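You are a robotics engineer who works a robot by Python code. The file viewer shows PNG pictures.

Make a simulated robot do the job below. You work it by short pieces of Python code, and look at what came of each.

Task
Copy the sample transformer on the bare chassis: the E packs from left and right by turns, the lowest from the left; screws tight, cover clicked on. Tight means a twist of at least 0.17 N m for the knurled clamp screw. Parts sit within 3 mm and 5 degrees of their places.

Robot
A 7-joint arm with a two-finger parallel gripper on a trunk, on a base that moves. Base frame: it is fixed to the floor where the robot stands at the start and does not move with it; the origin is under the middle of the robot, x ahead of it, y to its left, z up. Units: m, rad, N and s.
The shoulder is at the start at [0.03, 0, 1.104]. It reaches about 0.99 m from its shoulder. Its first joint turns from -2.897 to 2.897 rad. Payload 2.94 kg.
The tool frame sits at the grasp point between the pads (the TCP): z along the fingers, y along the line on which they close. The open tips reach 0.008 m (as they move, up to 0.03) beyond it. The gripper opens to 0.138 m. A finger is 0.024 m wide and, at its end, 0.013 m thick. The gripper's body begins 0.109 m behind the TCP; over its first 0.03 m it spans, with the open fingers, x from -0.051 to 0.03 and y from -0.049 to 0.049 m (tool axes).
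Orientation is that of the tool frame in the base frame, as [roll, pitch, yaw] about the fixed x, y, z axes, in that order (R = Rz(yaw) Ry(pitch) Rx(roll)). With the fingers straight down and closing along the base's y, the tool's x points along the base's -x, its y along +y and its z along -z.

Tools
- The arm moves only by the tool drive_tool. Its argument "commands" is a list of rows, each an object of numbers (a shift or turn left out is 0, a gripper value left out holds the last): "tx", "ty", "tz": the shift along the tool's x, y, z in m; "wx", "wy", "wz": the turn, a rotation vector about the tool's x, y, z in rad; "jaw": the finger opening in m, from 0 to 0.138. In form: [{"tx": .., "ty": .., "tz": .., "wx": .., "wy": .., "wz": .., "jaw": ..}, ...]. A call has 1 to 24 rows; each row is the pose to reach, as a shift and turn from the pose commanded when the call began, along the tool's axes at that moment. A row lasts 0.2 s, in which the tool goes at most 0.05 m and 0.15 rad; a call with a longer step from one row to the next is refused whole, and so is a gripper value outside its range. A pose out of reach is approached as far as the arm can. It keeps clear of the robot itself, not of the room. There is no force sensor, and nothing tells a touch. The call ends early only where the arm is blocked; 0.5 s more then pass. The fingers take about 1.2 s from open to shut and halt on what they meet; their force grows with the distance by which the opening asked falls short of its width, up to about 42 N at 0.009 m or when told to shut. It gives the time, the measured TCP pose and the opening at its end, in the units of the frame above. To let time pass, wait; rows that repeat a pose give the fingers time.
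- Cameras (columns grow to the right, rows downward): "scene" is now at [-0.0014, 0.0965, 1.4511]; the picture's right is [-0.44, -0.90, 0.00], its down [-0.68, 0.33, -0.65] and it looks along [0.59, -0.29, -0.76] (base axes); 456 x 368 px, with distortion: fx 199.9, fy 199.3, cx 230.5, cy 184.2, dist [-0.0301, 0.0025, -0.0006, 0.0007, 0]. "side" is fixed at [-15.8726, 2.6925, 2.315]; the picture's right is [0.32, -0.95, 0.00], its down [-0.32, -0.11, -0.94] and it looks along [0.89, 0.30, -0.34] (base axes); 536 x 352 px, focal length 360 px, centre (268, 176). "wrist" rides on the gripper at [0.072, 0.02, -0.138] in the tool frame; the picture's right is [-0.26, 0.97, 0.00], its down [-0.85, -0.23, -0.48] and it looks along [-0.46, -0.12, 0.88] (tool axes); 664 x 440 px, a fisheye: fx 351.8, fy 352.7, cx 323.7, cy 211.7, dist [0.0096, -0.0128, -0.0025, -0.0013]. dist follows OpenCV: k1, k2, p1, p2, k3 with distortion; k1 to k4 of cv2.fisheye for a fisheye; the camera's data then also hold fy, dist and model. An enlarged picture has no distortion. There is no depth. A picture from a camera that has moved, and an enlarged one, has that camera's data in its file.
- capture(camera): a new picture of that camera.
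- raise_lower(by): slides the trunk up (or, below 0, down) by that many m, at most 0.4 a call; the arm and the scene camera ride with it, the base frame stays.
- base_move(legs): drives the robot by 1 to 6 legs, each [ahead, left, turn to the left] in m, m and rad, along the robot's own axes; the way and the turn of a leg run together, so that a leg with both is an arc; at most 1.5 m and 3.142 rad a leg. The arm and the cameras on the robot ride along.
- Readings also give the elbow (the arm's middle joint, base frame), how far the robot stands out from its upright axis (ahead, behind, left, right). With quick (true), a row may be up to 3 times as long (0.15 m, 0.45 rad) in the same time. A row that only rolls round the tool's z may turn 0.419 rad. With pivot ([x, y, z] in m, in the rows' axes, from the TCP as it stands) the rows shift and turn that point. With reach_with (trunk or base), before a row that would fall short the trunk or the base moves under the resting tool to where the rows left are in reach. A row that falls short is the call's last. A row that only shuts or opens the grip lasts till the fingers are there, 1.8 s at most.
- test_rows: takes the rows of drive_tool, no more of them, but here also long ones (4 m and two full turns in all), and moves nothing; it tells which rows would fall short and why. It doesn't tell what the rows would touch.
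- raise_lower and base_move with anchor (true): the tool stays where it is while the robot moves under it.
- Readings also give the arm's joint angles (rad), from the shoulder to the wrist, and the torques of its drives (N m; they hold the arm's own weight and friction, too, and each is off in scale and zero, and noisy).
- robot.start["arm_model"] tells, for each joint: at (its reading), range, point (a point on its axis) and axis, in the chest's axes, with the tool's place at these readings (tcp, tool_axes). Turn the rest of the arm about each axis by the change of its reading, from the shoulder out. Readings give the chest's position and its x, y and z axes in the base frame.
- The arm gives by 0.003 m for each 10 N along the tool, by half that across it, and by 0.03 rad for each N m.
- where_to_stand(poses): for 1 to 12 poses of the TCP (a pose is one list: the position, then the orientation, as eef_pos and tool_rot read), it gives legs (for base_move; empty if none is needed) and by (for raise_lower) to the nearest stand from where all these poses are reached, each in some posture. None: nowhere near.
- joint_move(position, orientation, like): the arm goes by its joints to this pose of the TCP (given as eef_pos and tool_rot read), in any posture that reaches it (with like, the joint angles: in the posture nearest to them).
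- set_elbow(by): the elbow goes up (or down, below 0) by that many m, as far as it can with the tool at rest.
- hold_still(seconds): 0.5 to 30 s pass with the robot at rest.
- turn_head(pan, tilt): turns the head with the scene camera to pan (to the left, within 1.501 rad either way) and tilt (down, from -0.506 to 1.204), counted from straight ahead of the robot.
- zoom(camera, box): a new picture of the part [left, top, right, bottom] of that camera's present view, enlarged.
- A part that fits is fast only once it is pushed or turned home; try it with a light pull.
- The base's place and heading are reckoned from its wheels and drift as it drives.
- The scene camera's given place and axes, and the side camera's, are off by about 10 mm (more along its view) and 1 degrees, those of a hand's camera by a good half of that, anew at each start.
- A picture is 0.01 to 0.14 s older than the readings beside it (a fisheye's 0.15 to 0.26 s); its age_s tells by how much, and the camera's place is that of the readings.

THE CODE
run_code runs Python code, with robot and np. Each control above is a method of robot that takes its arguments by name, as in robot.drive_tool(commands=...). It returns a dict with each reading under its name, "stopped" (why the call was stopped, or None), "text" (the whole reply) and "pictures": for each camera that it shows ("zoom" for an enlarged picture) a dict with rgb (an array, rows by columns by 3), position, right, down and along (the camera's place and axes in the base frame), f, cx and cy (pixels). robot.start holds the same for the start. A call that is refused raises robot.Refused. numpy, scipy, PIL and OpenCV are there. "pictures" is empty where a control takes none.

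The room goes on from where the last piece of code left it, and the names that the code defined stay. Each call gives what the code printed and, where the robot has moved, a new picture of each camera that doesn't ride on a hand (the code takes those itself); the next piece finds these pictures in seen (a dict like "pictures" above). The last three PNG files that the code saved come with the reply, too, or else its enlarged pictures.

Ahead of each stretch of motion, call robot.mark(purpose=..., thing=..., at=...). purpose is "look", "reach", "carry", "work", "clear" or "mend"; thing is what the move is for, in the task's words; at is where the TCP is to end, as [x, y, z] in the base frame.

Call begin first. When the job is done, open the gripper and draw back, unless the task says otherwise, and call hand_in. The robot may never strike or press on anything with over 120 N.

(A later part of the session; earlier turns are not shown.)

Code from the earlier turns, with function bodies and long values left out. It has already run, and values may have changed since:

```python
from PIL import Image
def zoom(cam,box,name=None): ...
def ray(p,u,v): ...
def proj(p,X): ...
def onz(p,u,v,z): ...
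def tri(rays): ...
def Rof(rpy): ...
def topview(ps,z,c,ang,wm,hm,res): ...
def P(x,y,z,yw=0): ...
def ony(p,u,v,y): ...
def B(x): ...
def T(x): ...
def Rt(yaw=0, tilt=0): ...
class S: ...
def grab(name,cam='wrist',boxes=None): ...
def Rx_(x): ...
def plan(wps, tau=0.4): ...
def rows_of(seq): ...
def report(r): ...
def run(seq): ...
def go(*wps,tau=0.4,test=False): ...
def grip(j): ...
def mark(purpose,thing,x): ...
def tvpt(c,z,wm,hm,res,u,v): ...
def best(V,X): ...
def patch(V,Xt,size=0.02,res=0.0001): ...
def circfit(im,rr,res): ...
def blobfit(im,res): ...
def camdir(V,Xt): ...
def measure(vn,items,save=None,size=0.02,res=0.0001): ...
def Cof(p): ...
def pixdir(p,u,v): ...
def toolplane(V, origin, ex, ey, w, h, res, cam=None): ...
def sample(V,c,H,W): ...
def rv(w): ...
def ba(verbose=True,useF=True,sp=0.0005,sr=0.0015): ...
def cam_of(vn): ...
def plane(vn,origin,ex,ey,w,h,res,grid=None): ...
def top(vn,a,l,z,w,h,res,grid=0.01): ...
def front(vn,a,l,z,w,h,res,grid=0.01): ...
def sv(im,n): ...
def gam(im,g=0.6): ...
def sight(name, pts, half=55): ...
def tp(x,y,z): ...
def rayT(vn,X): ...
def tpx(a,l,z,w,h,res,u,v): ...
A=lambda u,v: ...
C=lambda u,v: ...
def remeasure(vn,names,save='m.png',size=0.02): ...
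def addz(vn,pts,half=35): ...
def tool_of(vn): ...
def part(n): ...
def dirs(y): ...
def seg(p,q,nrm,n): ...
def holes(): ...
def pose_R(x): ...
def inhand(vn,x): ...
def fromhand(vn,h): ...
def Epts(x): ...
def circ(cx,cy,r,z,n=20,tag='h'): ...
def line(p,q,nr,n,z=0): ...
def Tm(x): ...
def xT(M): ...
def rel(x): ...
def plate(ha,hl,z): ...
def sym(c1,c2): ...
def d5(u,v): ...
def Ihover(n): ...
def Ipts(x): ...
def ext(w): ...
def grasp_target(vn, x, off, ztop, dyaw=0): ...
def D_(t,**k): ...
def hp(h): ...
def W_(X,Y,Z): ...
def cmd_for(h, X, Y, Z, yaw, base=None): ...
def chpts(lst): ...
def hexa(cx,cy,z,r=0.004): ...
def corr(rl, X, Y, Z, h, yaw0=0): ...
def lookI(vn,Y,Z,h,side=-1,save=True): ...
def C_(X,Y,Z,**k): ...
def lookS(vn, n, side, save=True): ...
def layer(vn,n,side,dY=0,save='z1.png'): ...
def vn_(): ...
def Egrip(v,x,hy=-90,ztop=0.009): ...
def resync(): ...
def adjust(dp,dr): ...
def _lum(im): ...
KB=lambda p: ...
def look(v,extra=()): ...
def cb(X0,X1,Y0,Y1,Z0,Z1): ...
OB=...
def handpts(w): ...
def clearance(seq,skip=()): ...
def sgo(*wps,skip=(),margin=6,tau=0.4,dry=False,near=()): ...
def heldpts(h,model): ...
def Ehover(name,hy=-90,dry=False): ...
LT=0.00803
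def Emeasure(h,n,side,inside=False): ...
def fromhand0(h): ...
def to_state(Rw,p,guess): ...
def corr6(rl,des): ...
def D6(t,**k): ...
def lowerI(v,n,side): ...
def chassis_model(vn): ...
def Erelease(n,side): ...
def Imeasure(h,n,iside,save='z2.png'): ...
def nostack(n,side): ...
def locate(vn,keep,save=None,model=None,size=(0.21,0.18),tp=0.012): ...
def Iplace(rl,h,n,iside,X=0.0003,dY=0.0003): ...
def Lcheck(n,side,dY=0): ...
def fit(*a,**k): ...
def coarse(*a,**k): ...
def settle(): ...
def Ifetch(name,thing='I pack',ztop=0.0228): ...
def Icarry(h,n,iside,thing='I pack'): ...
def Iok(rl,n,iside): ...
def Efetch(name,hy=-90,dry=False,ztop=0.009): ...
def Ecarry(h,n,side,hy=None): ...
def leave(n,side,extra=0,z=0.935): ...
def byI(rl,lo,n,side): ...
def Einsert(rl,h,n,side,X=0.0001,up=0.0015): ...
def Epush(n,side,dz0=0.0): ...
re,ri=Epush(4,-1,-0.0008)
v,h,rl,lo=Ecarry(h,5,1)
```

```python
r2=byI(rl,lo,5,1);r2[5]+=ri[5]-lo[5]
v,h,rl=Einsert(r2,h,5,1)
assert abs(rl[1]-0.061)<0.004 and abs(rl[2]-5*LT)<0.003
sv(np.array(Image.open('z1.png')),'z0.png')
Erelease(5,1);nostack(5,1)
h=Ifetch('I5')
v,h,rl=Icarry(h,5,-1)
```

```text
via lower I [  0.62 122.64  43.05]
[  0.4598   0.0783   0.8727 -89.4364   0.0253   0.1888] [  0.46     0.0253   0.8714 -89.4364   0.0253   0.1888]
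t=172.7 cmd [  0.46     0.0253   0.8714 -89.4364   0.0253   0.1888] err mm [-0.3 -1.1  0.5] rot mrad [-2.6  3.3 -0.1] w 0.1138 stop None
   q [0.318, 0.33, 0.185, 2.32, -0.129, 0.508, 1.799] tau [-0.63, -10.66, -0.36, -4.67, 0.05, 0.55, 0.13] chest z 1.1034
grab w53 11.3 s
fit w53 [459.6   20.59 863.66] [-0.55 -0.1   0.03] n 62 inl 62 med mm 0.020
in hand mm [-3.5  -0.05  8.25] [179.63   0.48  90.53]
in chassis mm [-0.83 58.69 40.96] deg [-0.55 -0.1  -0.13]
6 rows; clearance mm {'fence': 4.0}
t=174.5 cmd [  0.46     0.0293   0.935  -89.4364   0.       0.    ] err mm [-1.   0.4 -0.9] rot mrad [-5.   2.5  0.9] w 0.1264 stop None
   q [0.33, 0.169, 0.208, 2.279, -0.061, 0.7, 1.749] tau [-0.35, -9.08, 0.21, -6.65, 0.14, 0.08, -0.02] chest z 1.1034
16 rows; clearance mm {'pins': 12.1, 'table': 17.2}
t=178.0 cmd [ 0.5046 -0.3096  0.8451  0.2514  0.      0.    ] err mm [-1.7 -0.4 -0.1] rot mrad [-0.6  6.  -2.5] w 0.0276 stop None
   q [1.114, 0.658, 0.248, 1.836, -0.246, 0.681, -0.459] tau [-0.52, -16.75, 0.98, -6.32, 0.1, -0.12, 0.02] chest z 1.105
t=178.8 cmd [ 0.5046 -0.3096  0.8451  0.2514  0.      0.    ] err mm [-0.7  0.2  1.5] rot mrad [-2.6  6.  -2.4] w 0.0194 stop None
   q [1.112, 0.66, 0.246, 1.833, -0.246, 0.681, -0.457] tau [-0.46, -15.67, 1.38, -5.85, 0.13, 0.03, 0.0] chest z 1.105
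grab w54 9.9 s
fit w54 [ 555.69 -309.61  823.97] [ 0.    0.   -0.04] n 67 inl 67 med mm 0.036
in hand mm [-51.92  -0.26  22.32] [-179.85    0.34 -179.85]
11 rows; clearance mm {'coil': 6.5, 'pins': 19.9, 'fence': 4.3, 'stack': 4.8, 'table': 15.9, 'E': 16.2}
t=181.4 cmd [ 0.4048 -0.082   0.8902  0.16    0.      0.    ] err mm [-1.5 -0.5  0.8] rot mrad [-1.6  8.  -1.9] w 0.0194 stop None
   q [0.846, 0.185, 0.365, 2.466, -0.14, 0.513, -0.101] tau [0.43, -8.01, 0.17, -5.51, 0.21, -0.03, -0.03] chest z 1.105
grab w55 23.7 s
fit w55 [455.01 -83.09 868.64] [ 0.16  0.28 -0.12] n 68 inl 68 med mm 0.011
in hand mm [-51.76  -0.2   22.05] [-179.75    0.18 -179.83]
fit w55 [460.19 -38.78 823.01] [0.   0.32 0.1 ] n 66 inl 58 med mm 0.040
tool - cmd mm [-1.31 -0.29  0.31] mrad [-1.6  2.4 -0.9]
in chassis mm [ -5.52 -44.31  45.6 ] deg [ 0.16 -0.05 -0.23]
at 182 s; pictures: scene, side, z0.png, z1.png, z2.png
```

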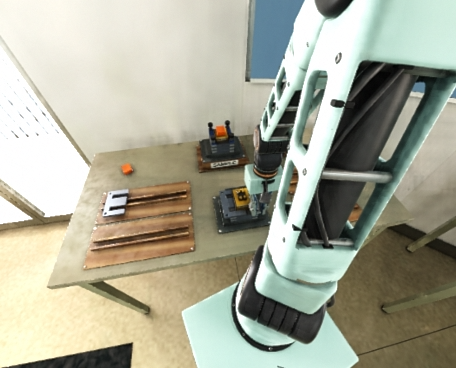

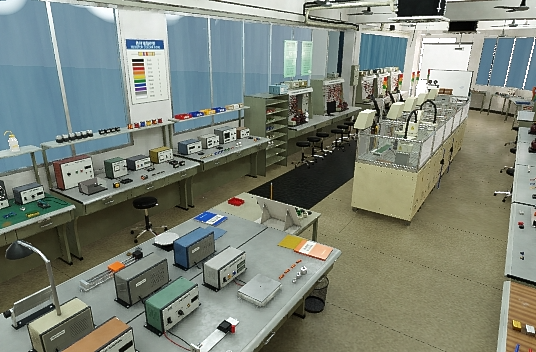

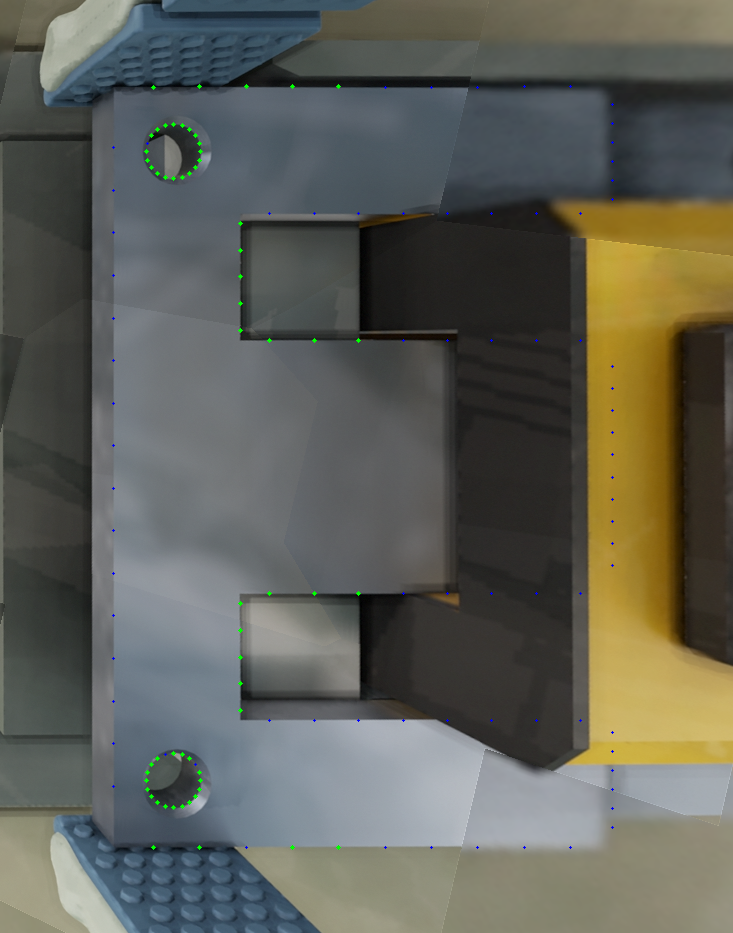

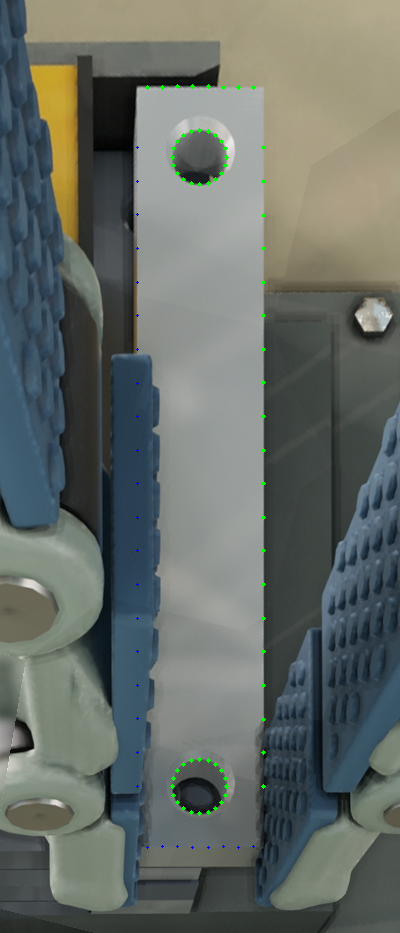

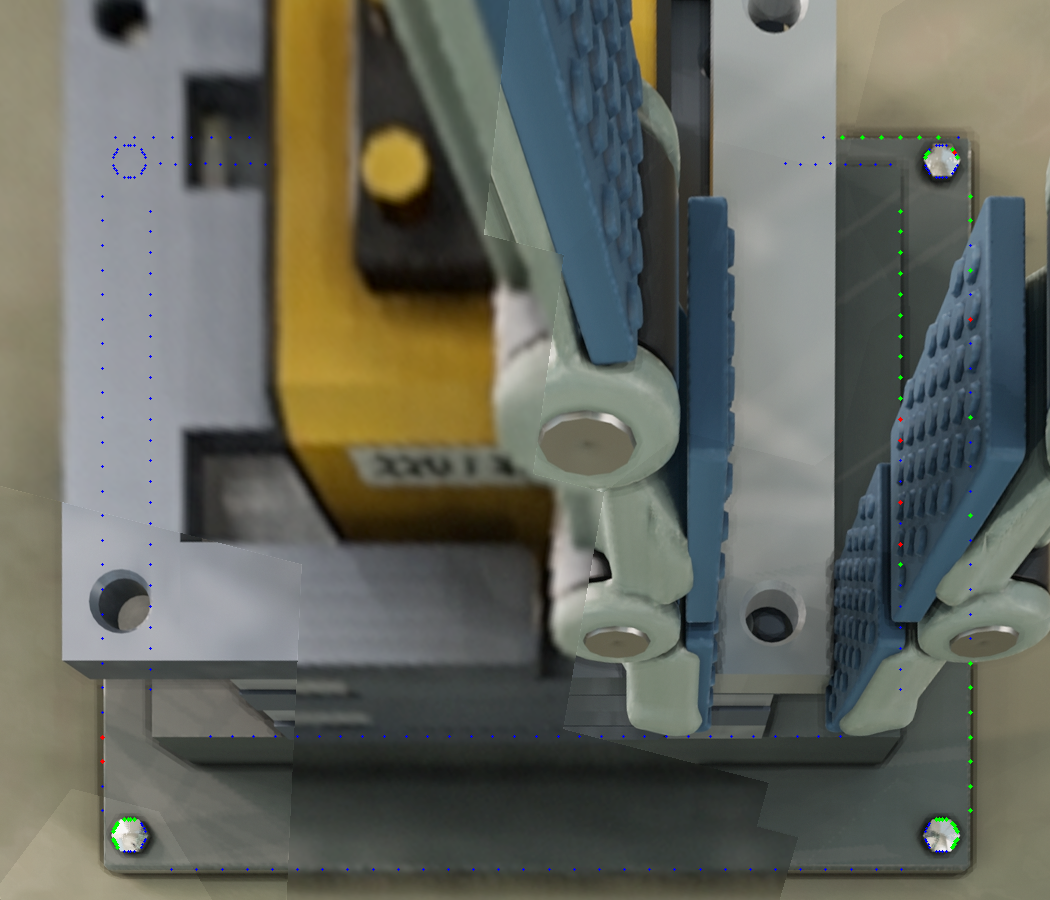

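```python
def Iok(rl,n,iside): return -0.0011<rl[0]<0.001 and abs(rl[1]-iside*0.038)<0.0015 and -0.001<rl[2]-LT*n<0.0022 and abs(rl[5])<0.6
v,h,rl=Iplace(rl,h,5,-1)
if Iok(rl,5,-1): re,ri=Epush(5,1)
```

```text
t=183.0 cmd [ 0.4106 -0.0762  0.8854  0.3854  0.      0.    ] err mm [-0.9 -1.2  0.1] rot mrad [-1.6  8.  -5.8] w 0.0194 stop None
   q [0.815, 0.213, 0.361, 2.456, -0.162, 0.499, -0.054] tau [0.27, -8.65, 0.79, -6.84, 0.3, -0.5, -0.03] chest z 1.105
grab w56 19.7 s
fit w56 [461.13 -77.49 863.27] [ 0.17  0.36 -0.12] n 68 inl 68 med mm 0.015
in hand mm [-51.64  -0.17  21.82] [-179.74    0.1  -179.83]
fit w56 [460.61 -38.54 822.31] [0.   0.36 0.13] n 66 inl 60 med mm 0.046
tool - cmd mm [-1.33 -0.75  0.15] mrad [-1.6  1.6 -5.3]
in chassis mm [  0.17 -38.95  40.96] deg [ 0.17 -0.   -0.25]
t=184.6 cmd [ 0.4056 -0.0762  0.9017  0.3854  0.      0.    ] err mm [ 0.2 -0.6  0.2] rot mrad [-2.6 -2.  -3.8] w 0.0283 stop None
   q [0.84, 0.145, 0.377, 2.466, -0.108, 0.541, -0.108] tau [-0.73, -8.3, 0.58, -5.82, 0.15, 0.11, -0.06] chest z 1.105
15 rows; clearance mm {'coil': 6.1, 'pins': 21.2, 'stack': 2.0}
t=187.9 cmd [ 0.4607 -0.0595  0.8648  0.25    0.      0.    ] err mm [-1.1  1.1 -1.1] rot mrad [-3.6  4.  -4.4] w 0.1382 stop None
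   q [0.749, 0.368, 0.389, 2.323, -0.298, 0.497, 0.147] tau [-0.08, -10.13, 0.37, -4.69, -0.07, 0.03, 0.03] chest z 1.1047
grab w57 29.7 s
fit w57 [460.27 -37.9  822.52] [0.02 0.09 0.12] n 127 inl 118 med mm 0.007
tool - cmd mm [-0.95  0.86 -1.03] mrad [-3.9  2.5 -3.7]
fit w57 [459.93   0.67 862.95] [0.  0.  0.1] n 62 inl 60 med mm 0.038
E in chassis mm [-0.56 38.77 40.25] deg [ 0.    0.   -0.06]
fit w57 [461.37 -76.1  862.95] [0.   0.   0.05] n 59 inl 59 med mm 0.037
I in chassis mm [  0.66 -38.01  40.25] deg [ 0.    0.   -0.11]
at 188 s; pictures: scene, side, z2.png, z1.png
```

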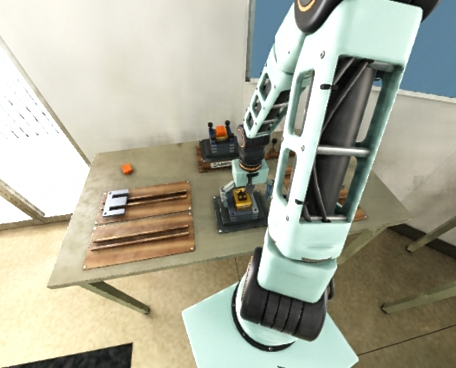

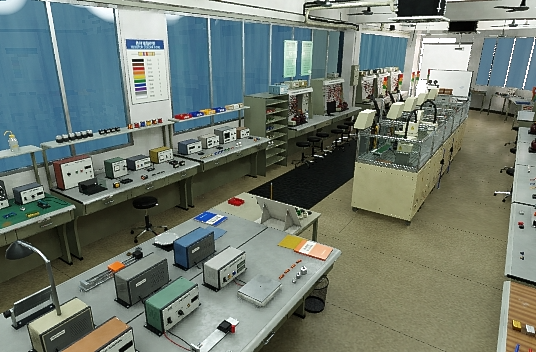

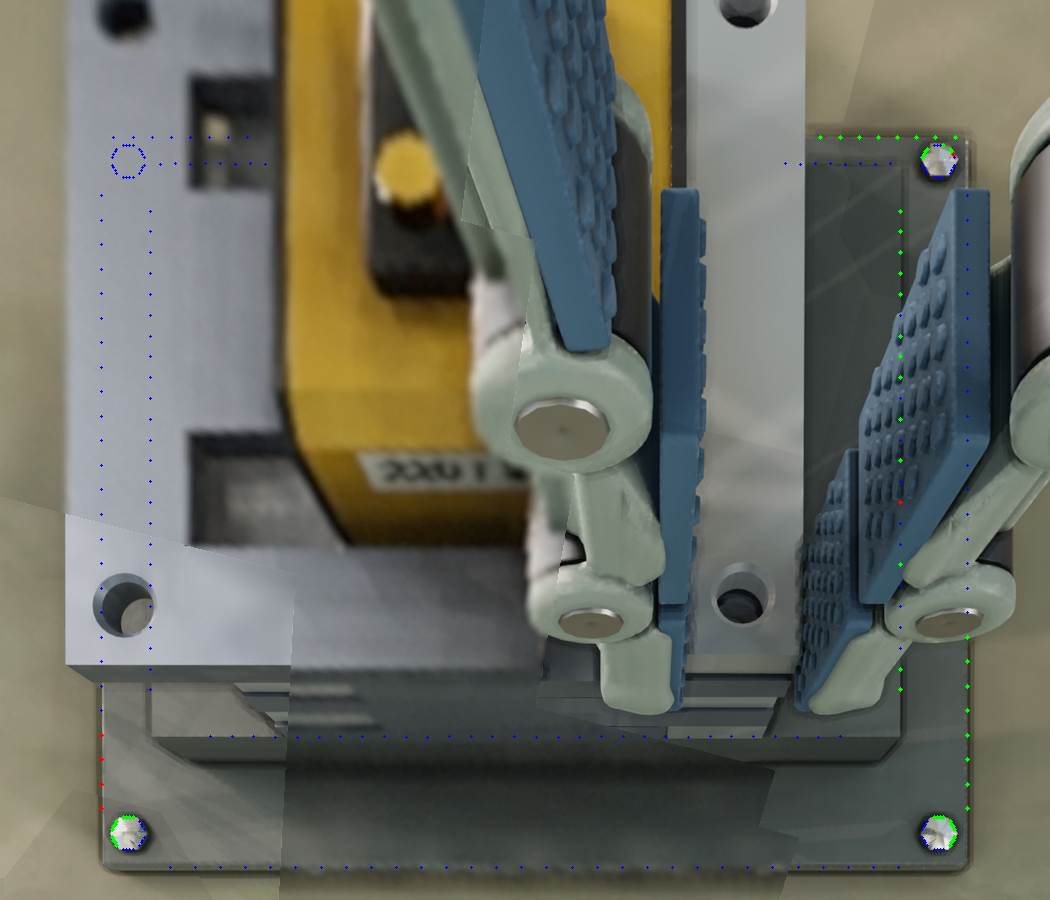

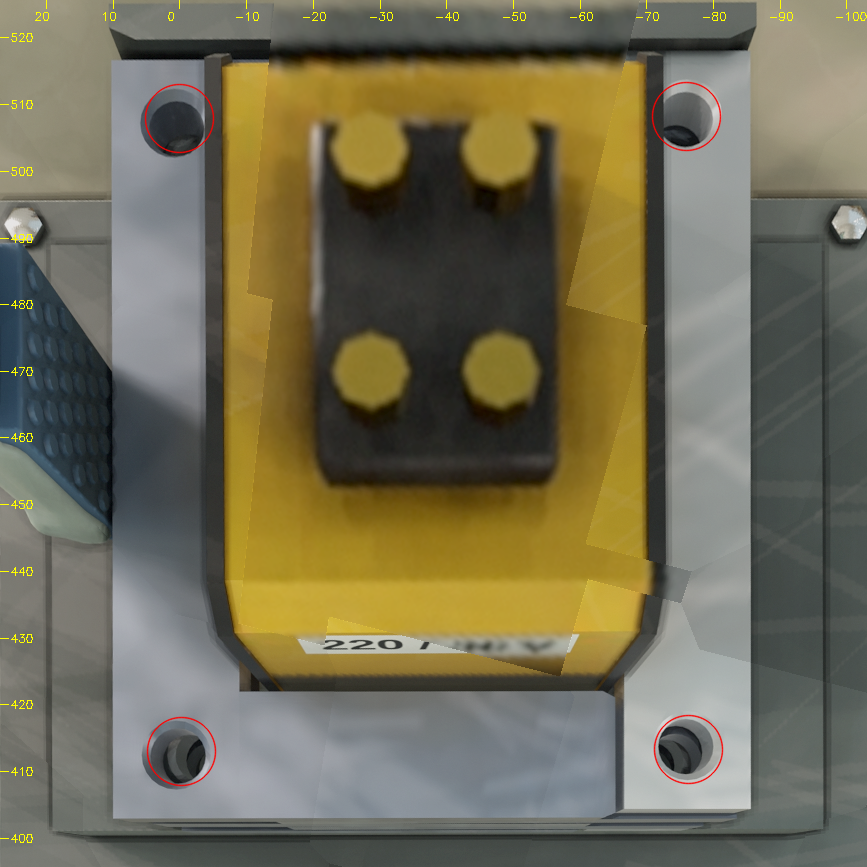

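```python
ri5=ri.copy()
leave(5,1,0.0008)
Efetch('E6',dry=True)
h=Efetch('E6')
v,h,rl,lo=Ecarry(h,6,-1)
r2=byI(rl,lo,6,-1)
off=r2[:3]-rl[:3]
sv(gam(plane(v,W_(0,-0.0277,0.048)-off,[-1,0,0],[0,0,-1],0.09,0.04,0.0001,0.005),0.45),'z2.png');print('layer5 top here',(W_(0,0,5*LT)-off)[2])
```

```text
t=189.1 cmd [ 0.4607 -0.0603  0.8648  0.25    0.      0.    ] err mm [-0.5  1.  -0.3] rot mrad [-3.6  6.  -4.4] w 0.1382 stop None
   q [0.747, 0.37, 0.387, 2.32, -0.3, 0.499, 0.147] tau [-0.03, -10.31, 0.63, -5.72, -0.1, -0.02, 0.0] chest z 1.1047
5 rows; clearance mm {'coil': 19.0}
t=190.6 cmd [ 0.4607 -0.0503  0.935   0.25    0.      0.    ] err mm [ 3.1  1.2 -0.5] rot mrad [-5.6  4.  -4.4] w 0.1382 stop None
   q [0.798, 0.188, 0.468, 2.272, -0.138, 0.709, 0.033] tau [-0.73, -7.94, 0.5, -7.08, 0.12, 0.09, 0.04] chest z 1.1047
17 rows; clearance mm {'pins': 22.8, 'table': 20.4}
17 rows: every row is in reach
17 rows; clearance mm {'pins': 22.8, 'table': 20.4}
t=194.3 cmd [  0.5701   0.4537   0.8318 -89.7055   0.       0.    ] err mm [ 0.9  0.8 -0.7] rot mrad [-3.   1.6  0.6] w 0.1278 stop None
   q [-0.45, 1.07, 0.182, 1.035, -0.185, 1.054, 2.461] tau [-0.37, -21.73, 0.93, -7.53, 0.09, -0.14, -0.1] chest z 1.1036
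t=195.4 cmd [  0.5701   0.4537   0.8318 -89.7055   0.       0.    ] err mm [ 0.9  0.8 -0.3] rot mrad [-3.   4.6 -7.4] w 0.114 stop None
   q [-0.45, 1.072, 0.182, 1.03, -0.18, 1.059, 2.464] tau [-0.1, -21.51, 1.2, -7.95, -0.03, 0.01, 0.0] chest z 1.1036
grab w58 15.4 s
fit w58 [570.87 449.53 823.4 ] [-0.02 -0.34 -0.24] n 99 inl 99 med mm 0.036
in hand mm [-4.97 -0.08  8.11] [-179.85    0.61   90.11]
10 rows; clearance mm {'table': 15.1}
t=197.8 cmd [  0.5155   0.17     0.92   -53.7324   0.       0.    ] err mm [0.9 1.  0.3] rot mrad [-1.3  3.5 -2.3] w 0.114 stop None
   q [0.131, 0.422, 0.36, 1.981, -0.209, 0.777, 1.557] tau [-0.09, -13.89, 0.77, -8.08, 0.01, 0.08, 0.06] chest z 1.1045
21 rows; clearance mm {'pins': 18.6, 'fence': 7.5, 'stack': 7.8}
t=202.5 cmd [ 0.4609 -0.1646  0.882  90.16    0.      0.    ] err mm [-0.6  0.2 -0.4] rot mrad [-4.   4.6 -7.5] w 0.114 stop None
   q [1.176, 0.405, 0.564, 2.224, -0.386, 0.607, -1.628] tau [0.1, -11.73, 1.83, -6.48, 0.21, -0.09, -0.07] chest z 1.1041
grab w59 30.7 s
fit w59 [ 460.28 -159.69  873.49] [  0.46  -0.82 179.63] n 94 inl 91 med mm 0.039
in hand mm [-4.94 -0.07  8.09] [-179.77    0.56   90.1 ]
fit w59 [460.2  -38.35 821.98] [-0.    0.1   0.08] n 71 inl 67 med mm 0.027
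tool - cmd mm [-0.17  0.22  0.31] mrad [-3.9  2.8 -6. ]
in chassis mm [  -0.18 -121.35   51.5 ] deg [  0.45  -0.72 179.55]
fit w59 [461.49 -76.46 863.31] [ 0.    0.   -0.01] n 92 inl 92 med mm 0.003
lower I in chassis mm [  0.78 -38.36  40.61] deg [ 0.    0.   -0.17]
via lower I [  -0.46 -120.99   51.04]
layer5 top here 0.863308171849112
at 203 s; pictures: scene, side, z1.png, z3.png, z2.png
```

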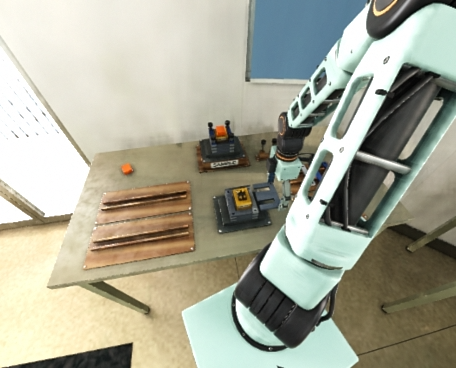

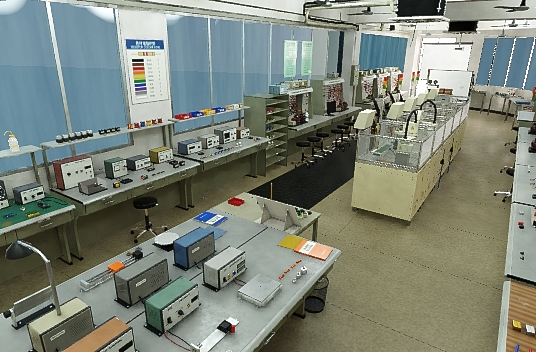

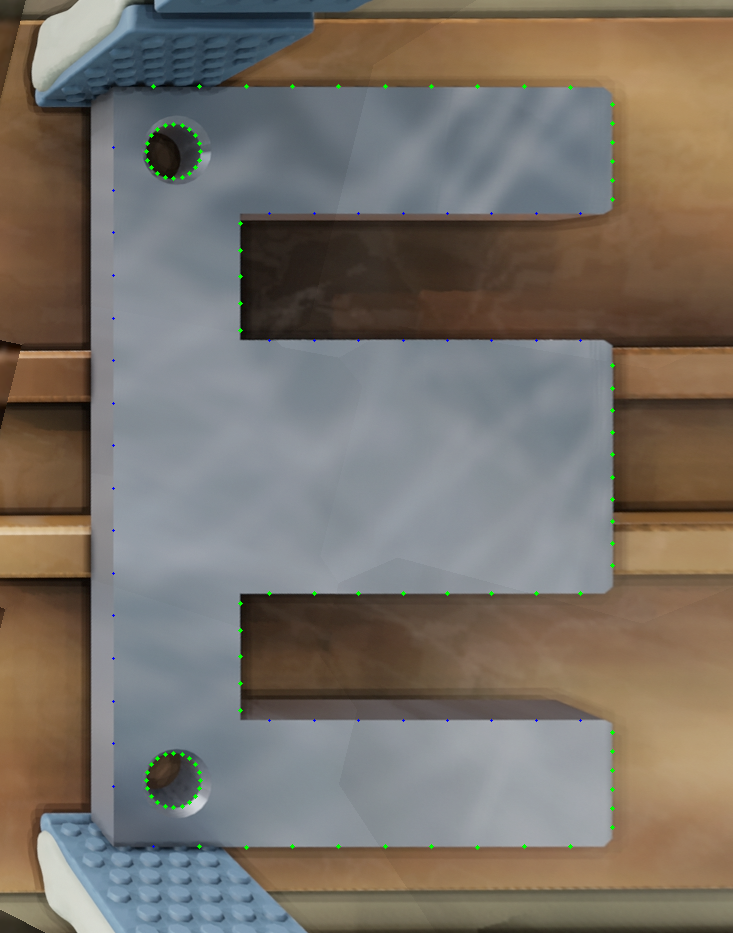

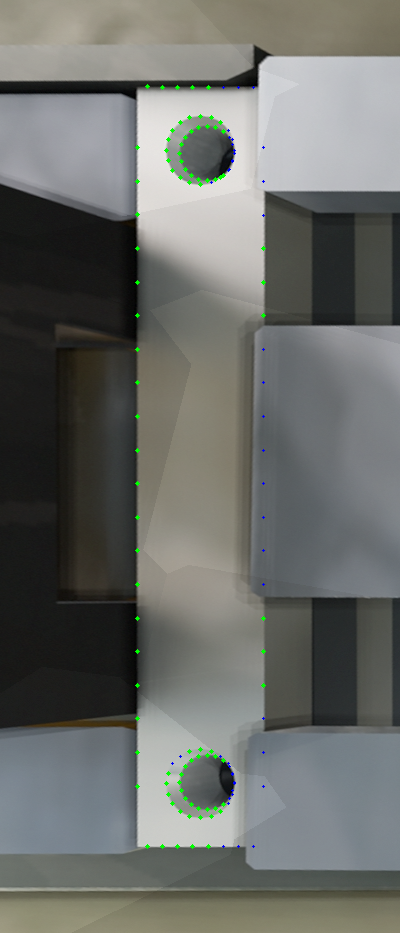

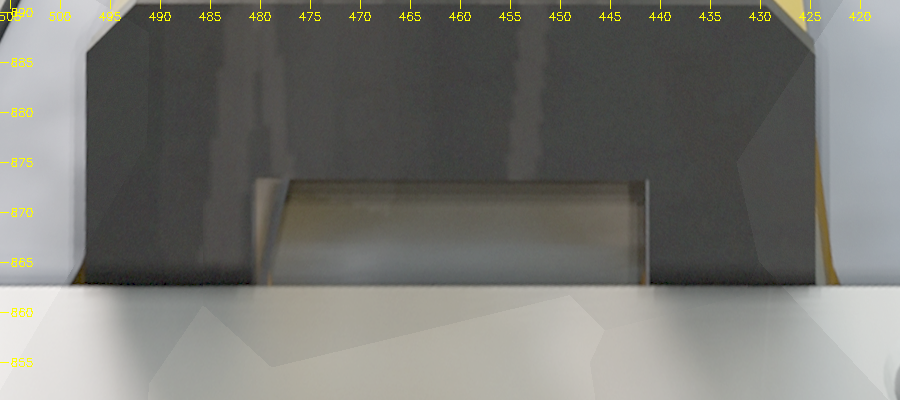

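```python
OB['coil']=cb(-0.037,0.037,-0.028,0.028,0,0.068);OB['pins']=cb(-0.022,0.022,-0.0145,0.0145,0.06,0.081)
r2[5]+=ri5[5]-lo[5]
v,h,rl=Einsert(r2,h,6,-1,X=0.0,up=0.0009)
assert abs(rl[1]+0.061)<0.004 and abs(rl[2]-6*LT)<0.003
sv(np.array(Image.open('z1.png')),'z0.png')
Erelease(6,-1);nostack(6,-1)
h=Ifetch('I6')
v,h,rl=Icarry(h,6,1)
```

```text
[ 0.4612 -0.1576  0.88   90.553   0.4483  0.7243] [ 0.4611 -0.1046  0.8793 90.553   0.4483  0.7243]
t=204.8 cmd [ 0.4611 -0.1046  0.8793 90.553   0.4483  0.7243] err mm [-0.1 -0.1 -0.4] rot mrad [-3.9  4.  -5.3] w 0.114 stop None
   q [1.059, 0.368, 0.586, 2.295, -0.374, 0.559, -1.496] tau [0.01, -10.91, 2.24, -6.43, 0.27, -0.01, -0.04] chest z 1.1041
grab w60 11.2 s
fit w60 [461.08 -99.82 870.92] [  -0.27   -0.21 -179.82] n 61 inl 61 med mm 0.012
in hand mm [-4.88 -0.08  8.  ] [179.96   0.7   90.07]
in chassis mm [  0.31 -61.72  48.22] deg [  -0.27   -0.21 -179.98]
5 rows; clearance mm {'fence': 5.8}
t=206.5 cmd [ 0.4611 -0.1086  0.9093 90.553   0.      0.    ] err mm [-0.2 -0.3 -0.3] rot mrad [-3.  -1.6 -5.3] w 0.1261 stop None
   q [1.107, 0.302, 0.634, 2.267, -0.297, 0.651, -1.566] tau [0.37, -8.97, 1.19, -6.31, 0.0, 0.06, -0.06] chest z 1.1041
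16 rows; clearance mm {'table': 17.2, 'E': 10.5}
t=210.0 cmd [ 0.517  -0.3493  0.8451  0.2304  0.      0.    ] err mm [-0.5 -2.5  0.4] rot mrad [ 2.6  2.  -3.1] w 0.0281 stop None
   q [1.08, 0.719, 0.15, 1.696, -0.147, 0.74, -0.593] tau [-0.98, -17.23, 0.84, -6.79, 0.1, -0.11, 0.03] chest z 1.1042
t=210.8 cmd [ 0.517  -0.3493  0.8451  0.2304  0.      0.    ] err mm [-0.5 -2.5  0.5] rot mrad [ 0.6  2.  -3.1] w 0.0193 stop None
   q [1.08, 0.719, 0.15, 1.696, -0.147, 0.738, -0.593] tau [-0.5, -17.28, 0.88, -7.0, 0.12, -0.01, 0.01] chest z 1.1042
grab w61 9.5 s
fit w61 [ 569.18 -351.75  823.34] [0.   0.   0.22] n 67 inl 66 med mm 0.041
in hand mm [-52.71   0.05  22.16] [179.97   0.11 179.83]
15 rows; clearance mm {'coil': 6.3, 'pins': 11.4, 'fence': 5.1, 'stack': 4.9, 'table': 16.3, 'E': 16.2}
t=214.1 cmd [0.4038 0.0057 0.898  0.16   0.     0.    ] err mm [ 0.1 -0.   0.1] rot mrad [ 2.6  4.  -1.9] w 0.0193 stop None
   q [0.616, 0.147, 0.436, 2.487, -0.119, 0.529, 0.183] tau [-0.28, -7.97, 0.41, -5.61, 0.13, 0.05, 0.01] chest z 1.1042
grab w62 22.6 s
fit w62 [455.7    5.89 876.75] [-0.    0.43  0.2 ] n 67 inl 67 med mm 0.004
in hand mm [-52.22   0.17  21.34] [179.96  -0.2  179.85]
fit w62 [460.3  -38.61 823.02] [-0.    0.1   0.07] n 54 inl 52 med mm 0.039
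tool - cmd mm [-0.1   0.39 -0.16] mrad [ 0.6  2.3 -0.4]
in chassis mm [-4.64 44.51 53.72] deg [-0.    0.33  0.13]
at 215 s; pictures: scene, side, z0.png, z1.png, z2.png
```

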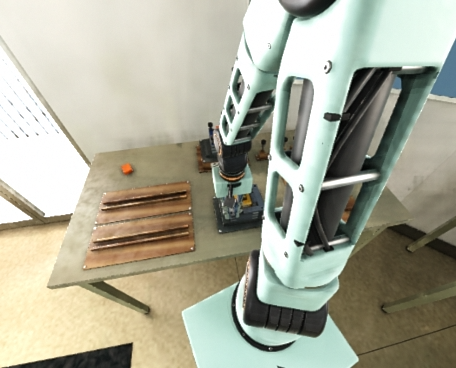

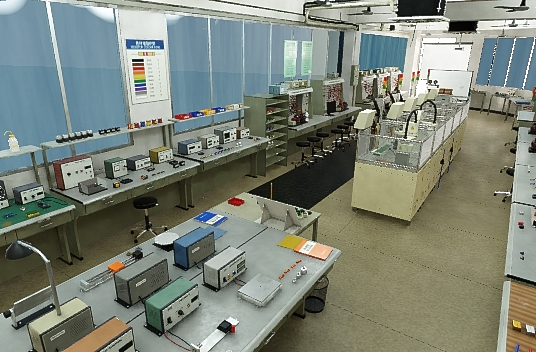

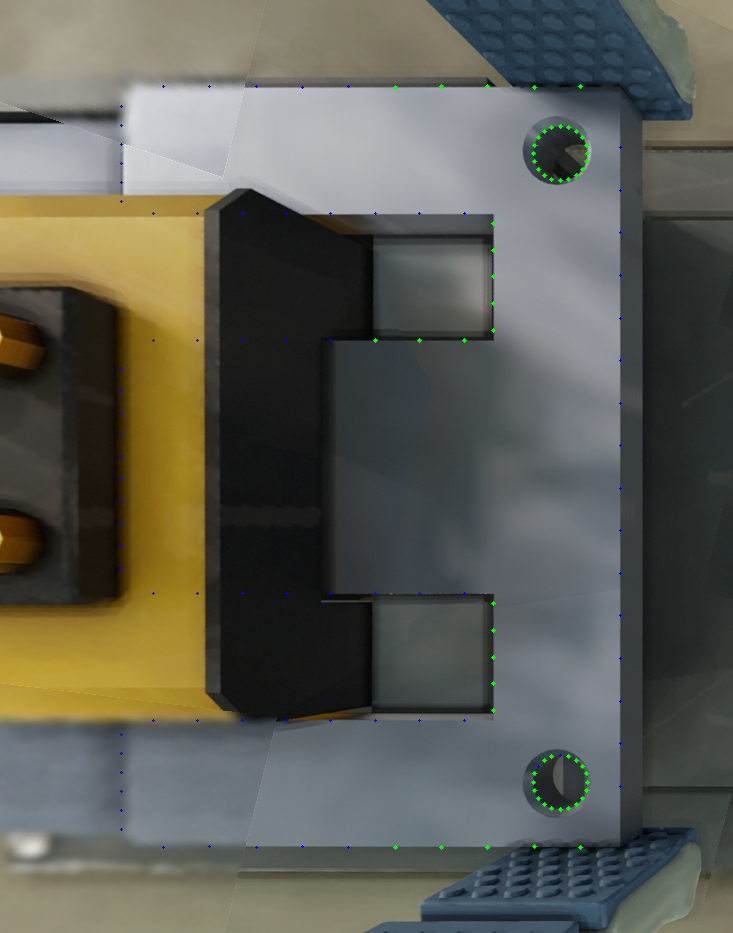

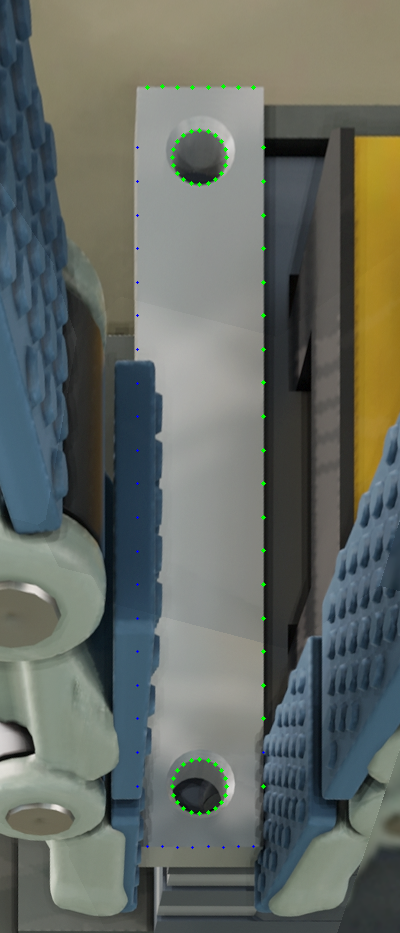

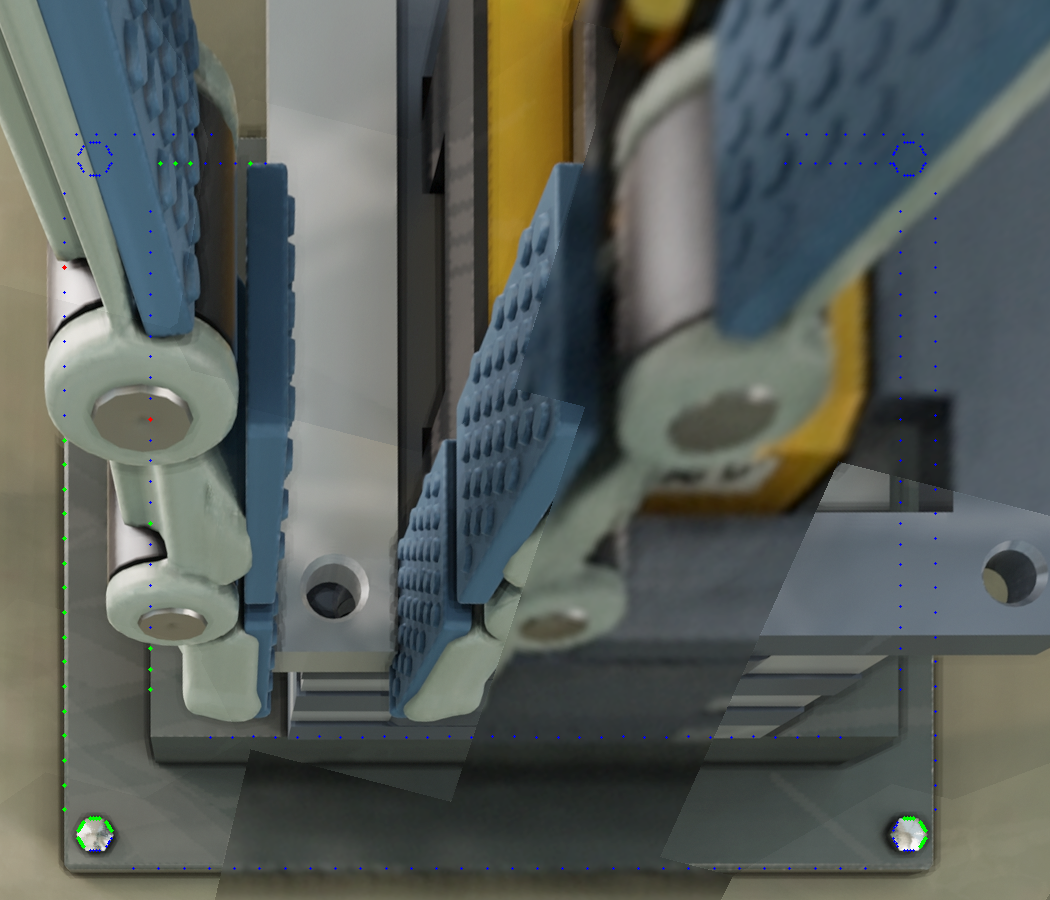

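```python
rl[2]-=0.0003
v,h,rl=Iplace(rl,h,6,1,X=0.0001)
if Iok(rl,6,1): re,ri=Epush(6,-1)
```

```text
t=215.8 cmd [ 0.4085 -0.0004  0.8935  0.0314  0.      0.    ] err mm [ 0.4 -0.7 -1.1] rot mrad [ 0.6  7.  -0.6] w 0.0193 stop None
   q [0.62, 0.171, 0.421, 2.475, -0.14, 0.518, 0.183] tau [-0.82, -8.04, 0.16, -5.72, 0.06, -0.06, 0.04] chest z 1.1042
grab w63 23.2 s
fit w63 [460.9   -0.85 870.86] [0.02 0.69 0.13] n 67 inl 67 med mm 0.004
in hand mm [-52.09   0.19  21.17] [179.98  -0.29 179.87]
fit w63 [461.81 -39.84 821.22] [-0.    0.1   0.05] n 57 inl 56 med mm 0.031
tool - cmd mm [-0.98  0.98  0.28] mrad [0.6 5.2 1.3]
in chassis mm [-0.96 38.99 49.64] deg [0.02 0.59 0.07]
t=217.8 cmd [ 0.4035 -0.0004  0.9098  0.0314  0.      0.    ] err mm [ 0.5 -0.8 -1. ] rot mrad [ 0.6  5.  -0.6] w 0.0286 stop None
   q [0.639, 0.108, 0.435, 2.482, -0.084, 0.567, 0.129] tau [-0.14, -6.49, -0.25, -6.45, 0.13, 0.09, -0.11] chest z 1.1042
15 rows; clearance mm {'coil': 8.1, 'pins': 23.1, 'stack': 2.0}
t=221.0 cmd [ 0.4605 -0.0167  0.8729  0.25    0.      0.    ] err mm [-0.5 -0.5 -0.1] rot mrad [-6.6  5.  -4.4] w 0.1376 stop None
   q [0.623, 0.339, 0.389, 2.327, -0.267, 0.52, 0.244] tau [-1.15, -10.71, 1.86, -5.48, 0.38, -0.21, -0.03] chest z 1.1041
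grab w64 30.3 s
fit w64 [460.33 -38.88 822.97] [-0.03  0.12  0.15] n 134 inl 129 med mm 0.011
tool - cmd mm [-0.38  0.36 -0.31] mrad [-6.   2.9 -2.3]
fit w64 [461.36 -75.54 871.  ] [  0.    0.  180.2] n 57 inl 56 med mm 0.029
E in chassis mm [  0.66 -37.44  48.3 ] deg [   0.      0.   -179.96]
fit w64 [461.07   0.97 871.  ] [0.   0.   0.16] n 64 inl 64 med mm 0.009
I in chassis mm [ 0.58 39.07 48.3 ] deg [0. 0. 0.]
at 222 s; pictures: scene, side, z2.png, z1.png
```

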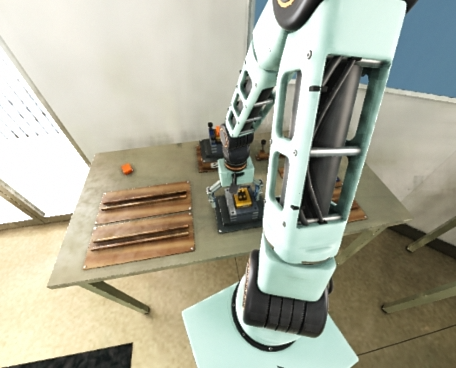

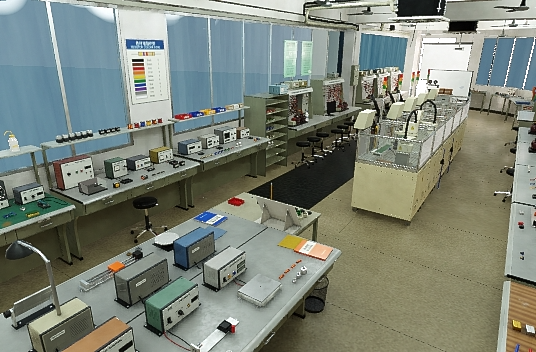

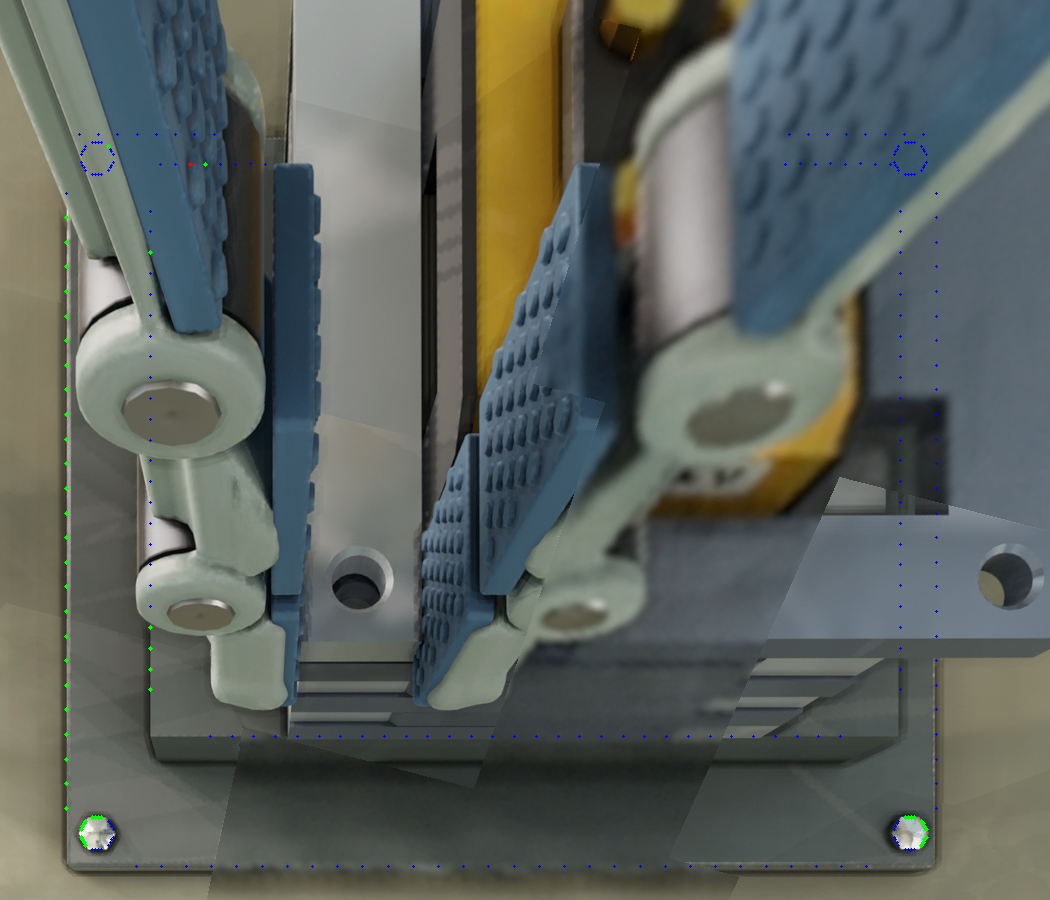

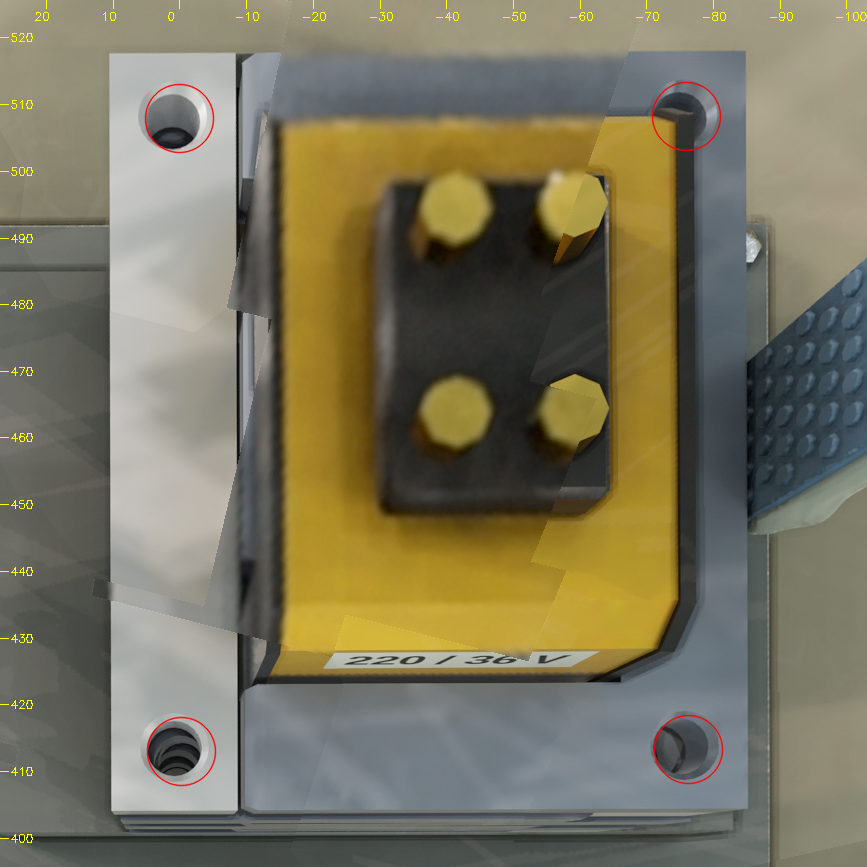

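```python
mark('work','E packs',W_(0,0,0.0415))
OB.pop('E',None);OB['stack']=cb(-0.057,0.057,-0.0475,0.0475,0,LT*6)
sgo(C_(0,0.0,0.047,yaw=0.3,v=0.06),C_(0,0,0.0415,jaw=0.104,t=0.4),skip=('stack',))
x=S.x.copy();r=run([(x,0.098),(x,0.089),(x,0.089),(x,0.089)])
re,ri=Lcheck(6,-1)
zoom('scene',[215,170,270,225],'z2.png')
```

```text
6 rows; clearance mm {'coil': 19.6, 'block': 20.5}
t=222.8 cmd [ 0.4606 -0.0381  0.8642  0.3     0.      0.    ] err mm [ 0.1 -0.4  0.7] rot mrad [-4.6  5.  -3.3] w 0.1035 stop None
   q [0.665, 0.365, 0.367, 2.327, -0.281, 0.494, 0.192] tau [-0.88, -10.6, 0.81, -5.04, 0.08, -0.04, 0.07] chest z 1.1041
t=228.8 cmd [ 0.4606 -0.0381  0.8642  0.3     0.      0.    ] err mm [-0.8 -1.  -0.7] rot mrad [-6.6  3.  -3.3] w 0.095 stop None
   q [0.663, 0.365, 0.363, 2.328, -0.283, 0.49, 0.195] tau [0.71, -10.79, 1.87, -5.58, 0.37, 0.47, -0.42] chest z 1.1041
grab w65 28.7 s
fit w65 [459.87 -39.5  823.41] [-0.02 -0.06  0.22] n 130 inl 115 med mm 0.044
tool - cmd mm [-0.07  0.43 -1.41] mrad [-6.2  4.  -4.3]
fit w65 [461.53 -75.42 871.  ] [  0.     0.   180.26] n 60 inl 59 med mm 0.042
E in chassis mm [  0.83 -37.32  48.3 ] deg [   0.     0.  -179.9]
fit w65 [461.3   0.4 871. ] [0.   0.   0.23] n 59 inl 59 med mm 0.004
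I in chassis mm [ 0.81 38.5  48.3 ] deg [0.   0.   0.07]
at 229 s; pictures: scene, side, z1.png, z2.png
```

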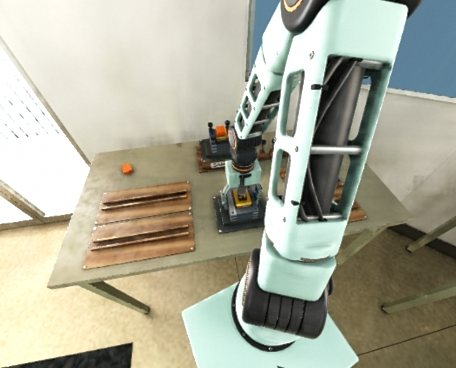

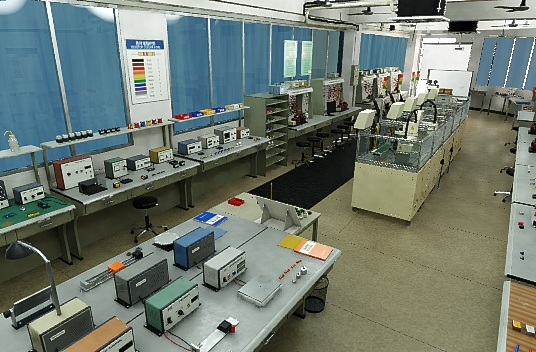

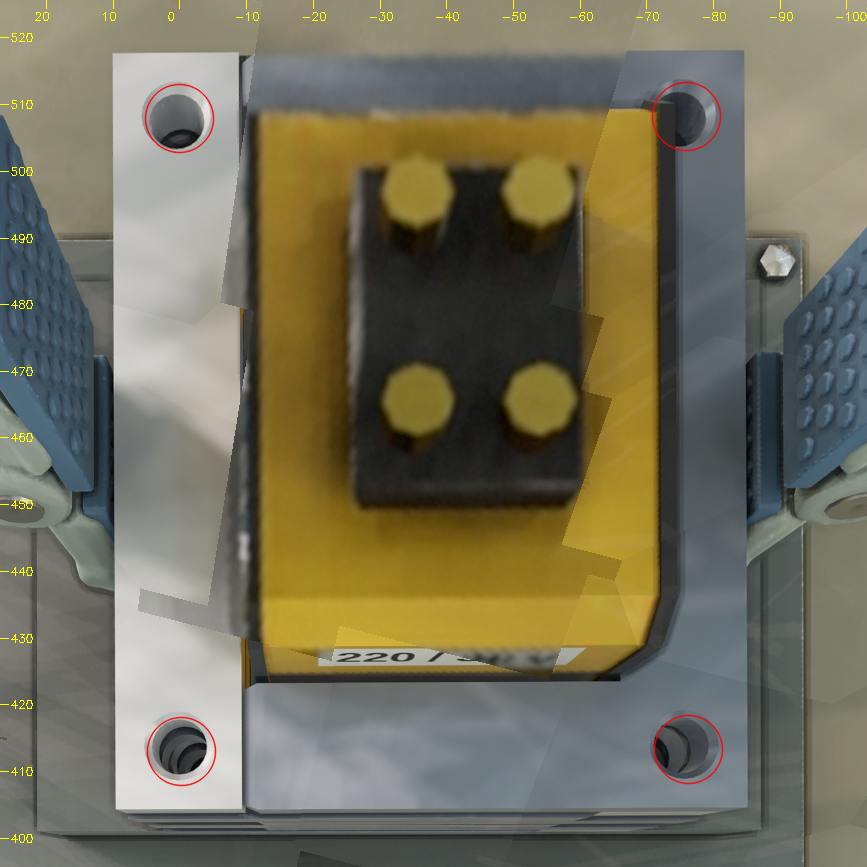

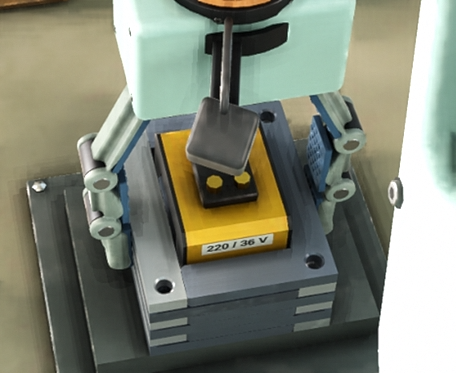

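```python
mark('clear','E packs',[S.x[0],S.x[1],0.94])
sgo(dict(jaw=0.112,t=0.3),dict(z=0.942,v=0.2),skip=('stack',))
h=Ifetch('K1','clamp bar')
v,h,rl=Icarry(h,7,-1,'clamp bar')
```

```text
6 rows; clearance mm {'coil': 19.4, 'block': 18.4}
t=230.8 cmd [ 0.4606 -0.0381  0.942   0.3     0.      0.    ] err mm [-2.5 -0.4  0.5] rot mrad [-4.6  3.  -3.3] w 0.1123 stop None
   q [0.747, 0.159, 0.44, 2.279, -0.106, 0.726, 0.033] tau [-0.26, -8.29, 0.08, -6.9, -0.02, 0.08, 0.01] chest z 1.1041
13 rows; clearance mm {'pins': 13.2, 'table': 17.2}
t=233.9 cmd [ 0.5195 -0.3928  0.8451  0.2389  0.      0.    ] err mm [-1.7 -1.3 -0. ] rot mrad [ 0.6  3.  -2.2] w 0.0282 stop None
   q [1.166, 0.785, 0.202, 1.567, -0.201, 0.812, -0.618] tau [-0.74, -18.64, 1.39, -7.04, 0.07, -0.06, -0.01] chest z 1.1041
t=234.6 cmd [ 0.5195 -0.3928  0.8451  0.2389  0.      0.    ] err mm [-1.7 -1.2 -0. ] rot mrad [ 0.6  3.  -2.2] w 0.0191 stop None
   q [1.166, 0.785, 0.202, 1.569, -0.201, 0.81, -0.618] tau [-0.15, -17.24, 1.63, -6.61, 0.11, -0.01, 0.02] chest z 1.1041
grab w66 8.1 s
fit w66 [ 570.81 -394.03  822.7 ] [0.   0.   0.02] n 68 inl 65 med mm 0.045
in hand mm [-53.04  -0.1   22.24] [ 179.97    0.17 -179.91]
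13 rows; clearance mm {'coil': 6.5, 'pins': 20.0, 'fence': 11.3, 'stack': 4.9, 'table': 16.2}
t=237.6 cmd [ 0.4037 -0.0822  0.9061  0.16    0.      0.    ] err mm [-0.1  1.6 -1.5] rot mrad [ 0.6  5.  -0.9] w 0.0191 stop None
   q [0.853, 0.14, 0.374, 2.457, -0.098, 0.562, -0.136] tau [0.19, -7.58, 0.28, -5.44, 0.23, -0.15, -0.04] chest z 1.1046
grab w67 21.4 s
fit w67 [455.95 -80.67 882.55] [-0.11  0.56  0.  ] n 51 inl 47 med mm 0.021
in hand mm [-52.75   0.01  21.68] [ 179.98   -0.16 -179.89]
fit w67 [459.95 -38.03 822.17] [0.   0.1  0.14] n 65 inl 54 med mm 0.033
tool - cmd mm [ 0.19  1.32 -1.12] mrad [-1.6  5.2 -0.5]
in chassis mm [ -4.21 -42.63  60.38] deg [-0.11  0.46 -0.14]
at 238 s; pictures: scene, side, z1.png, z2.png
```

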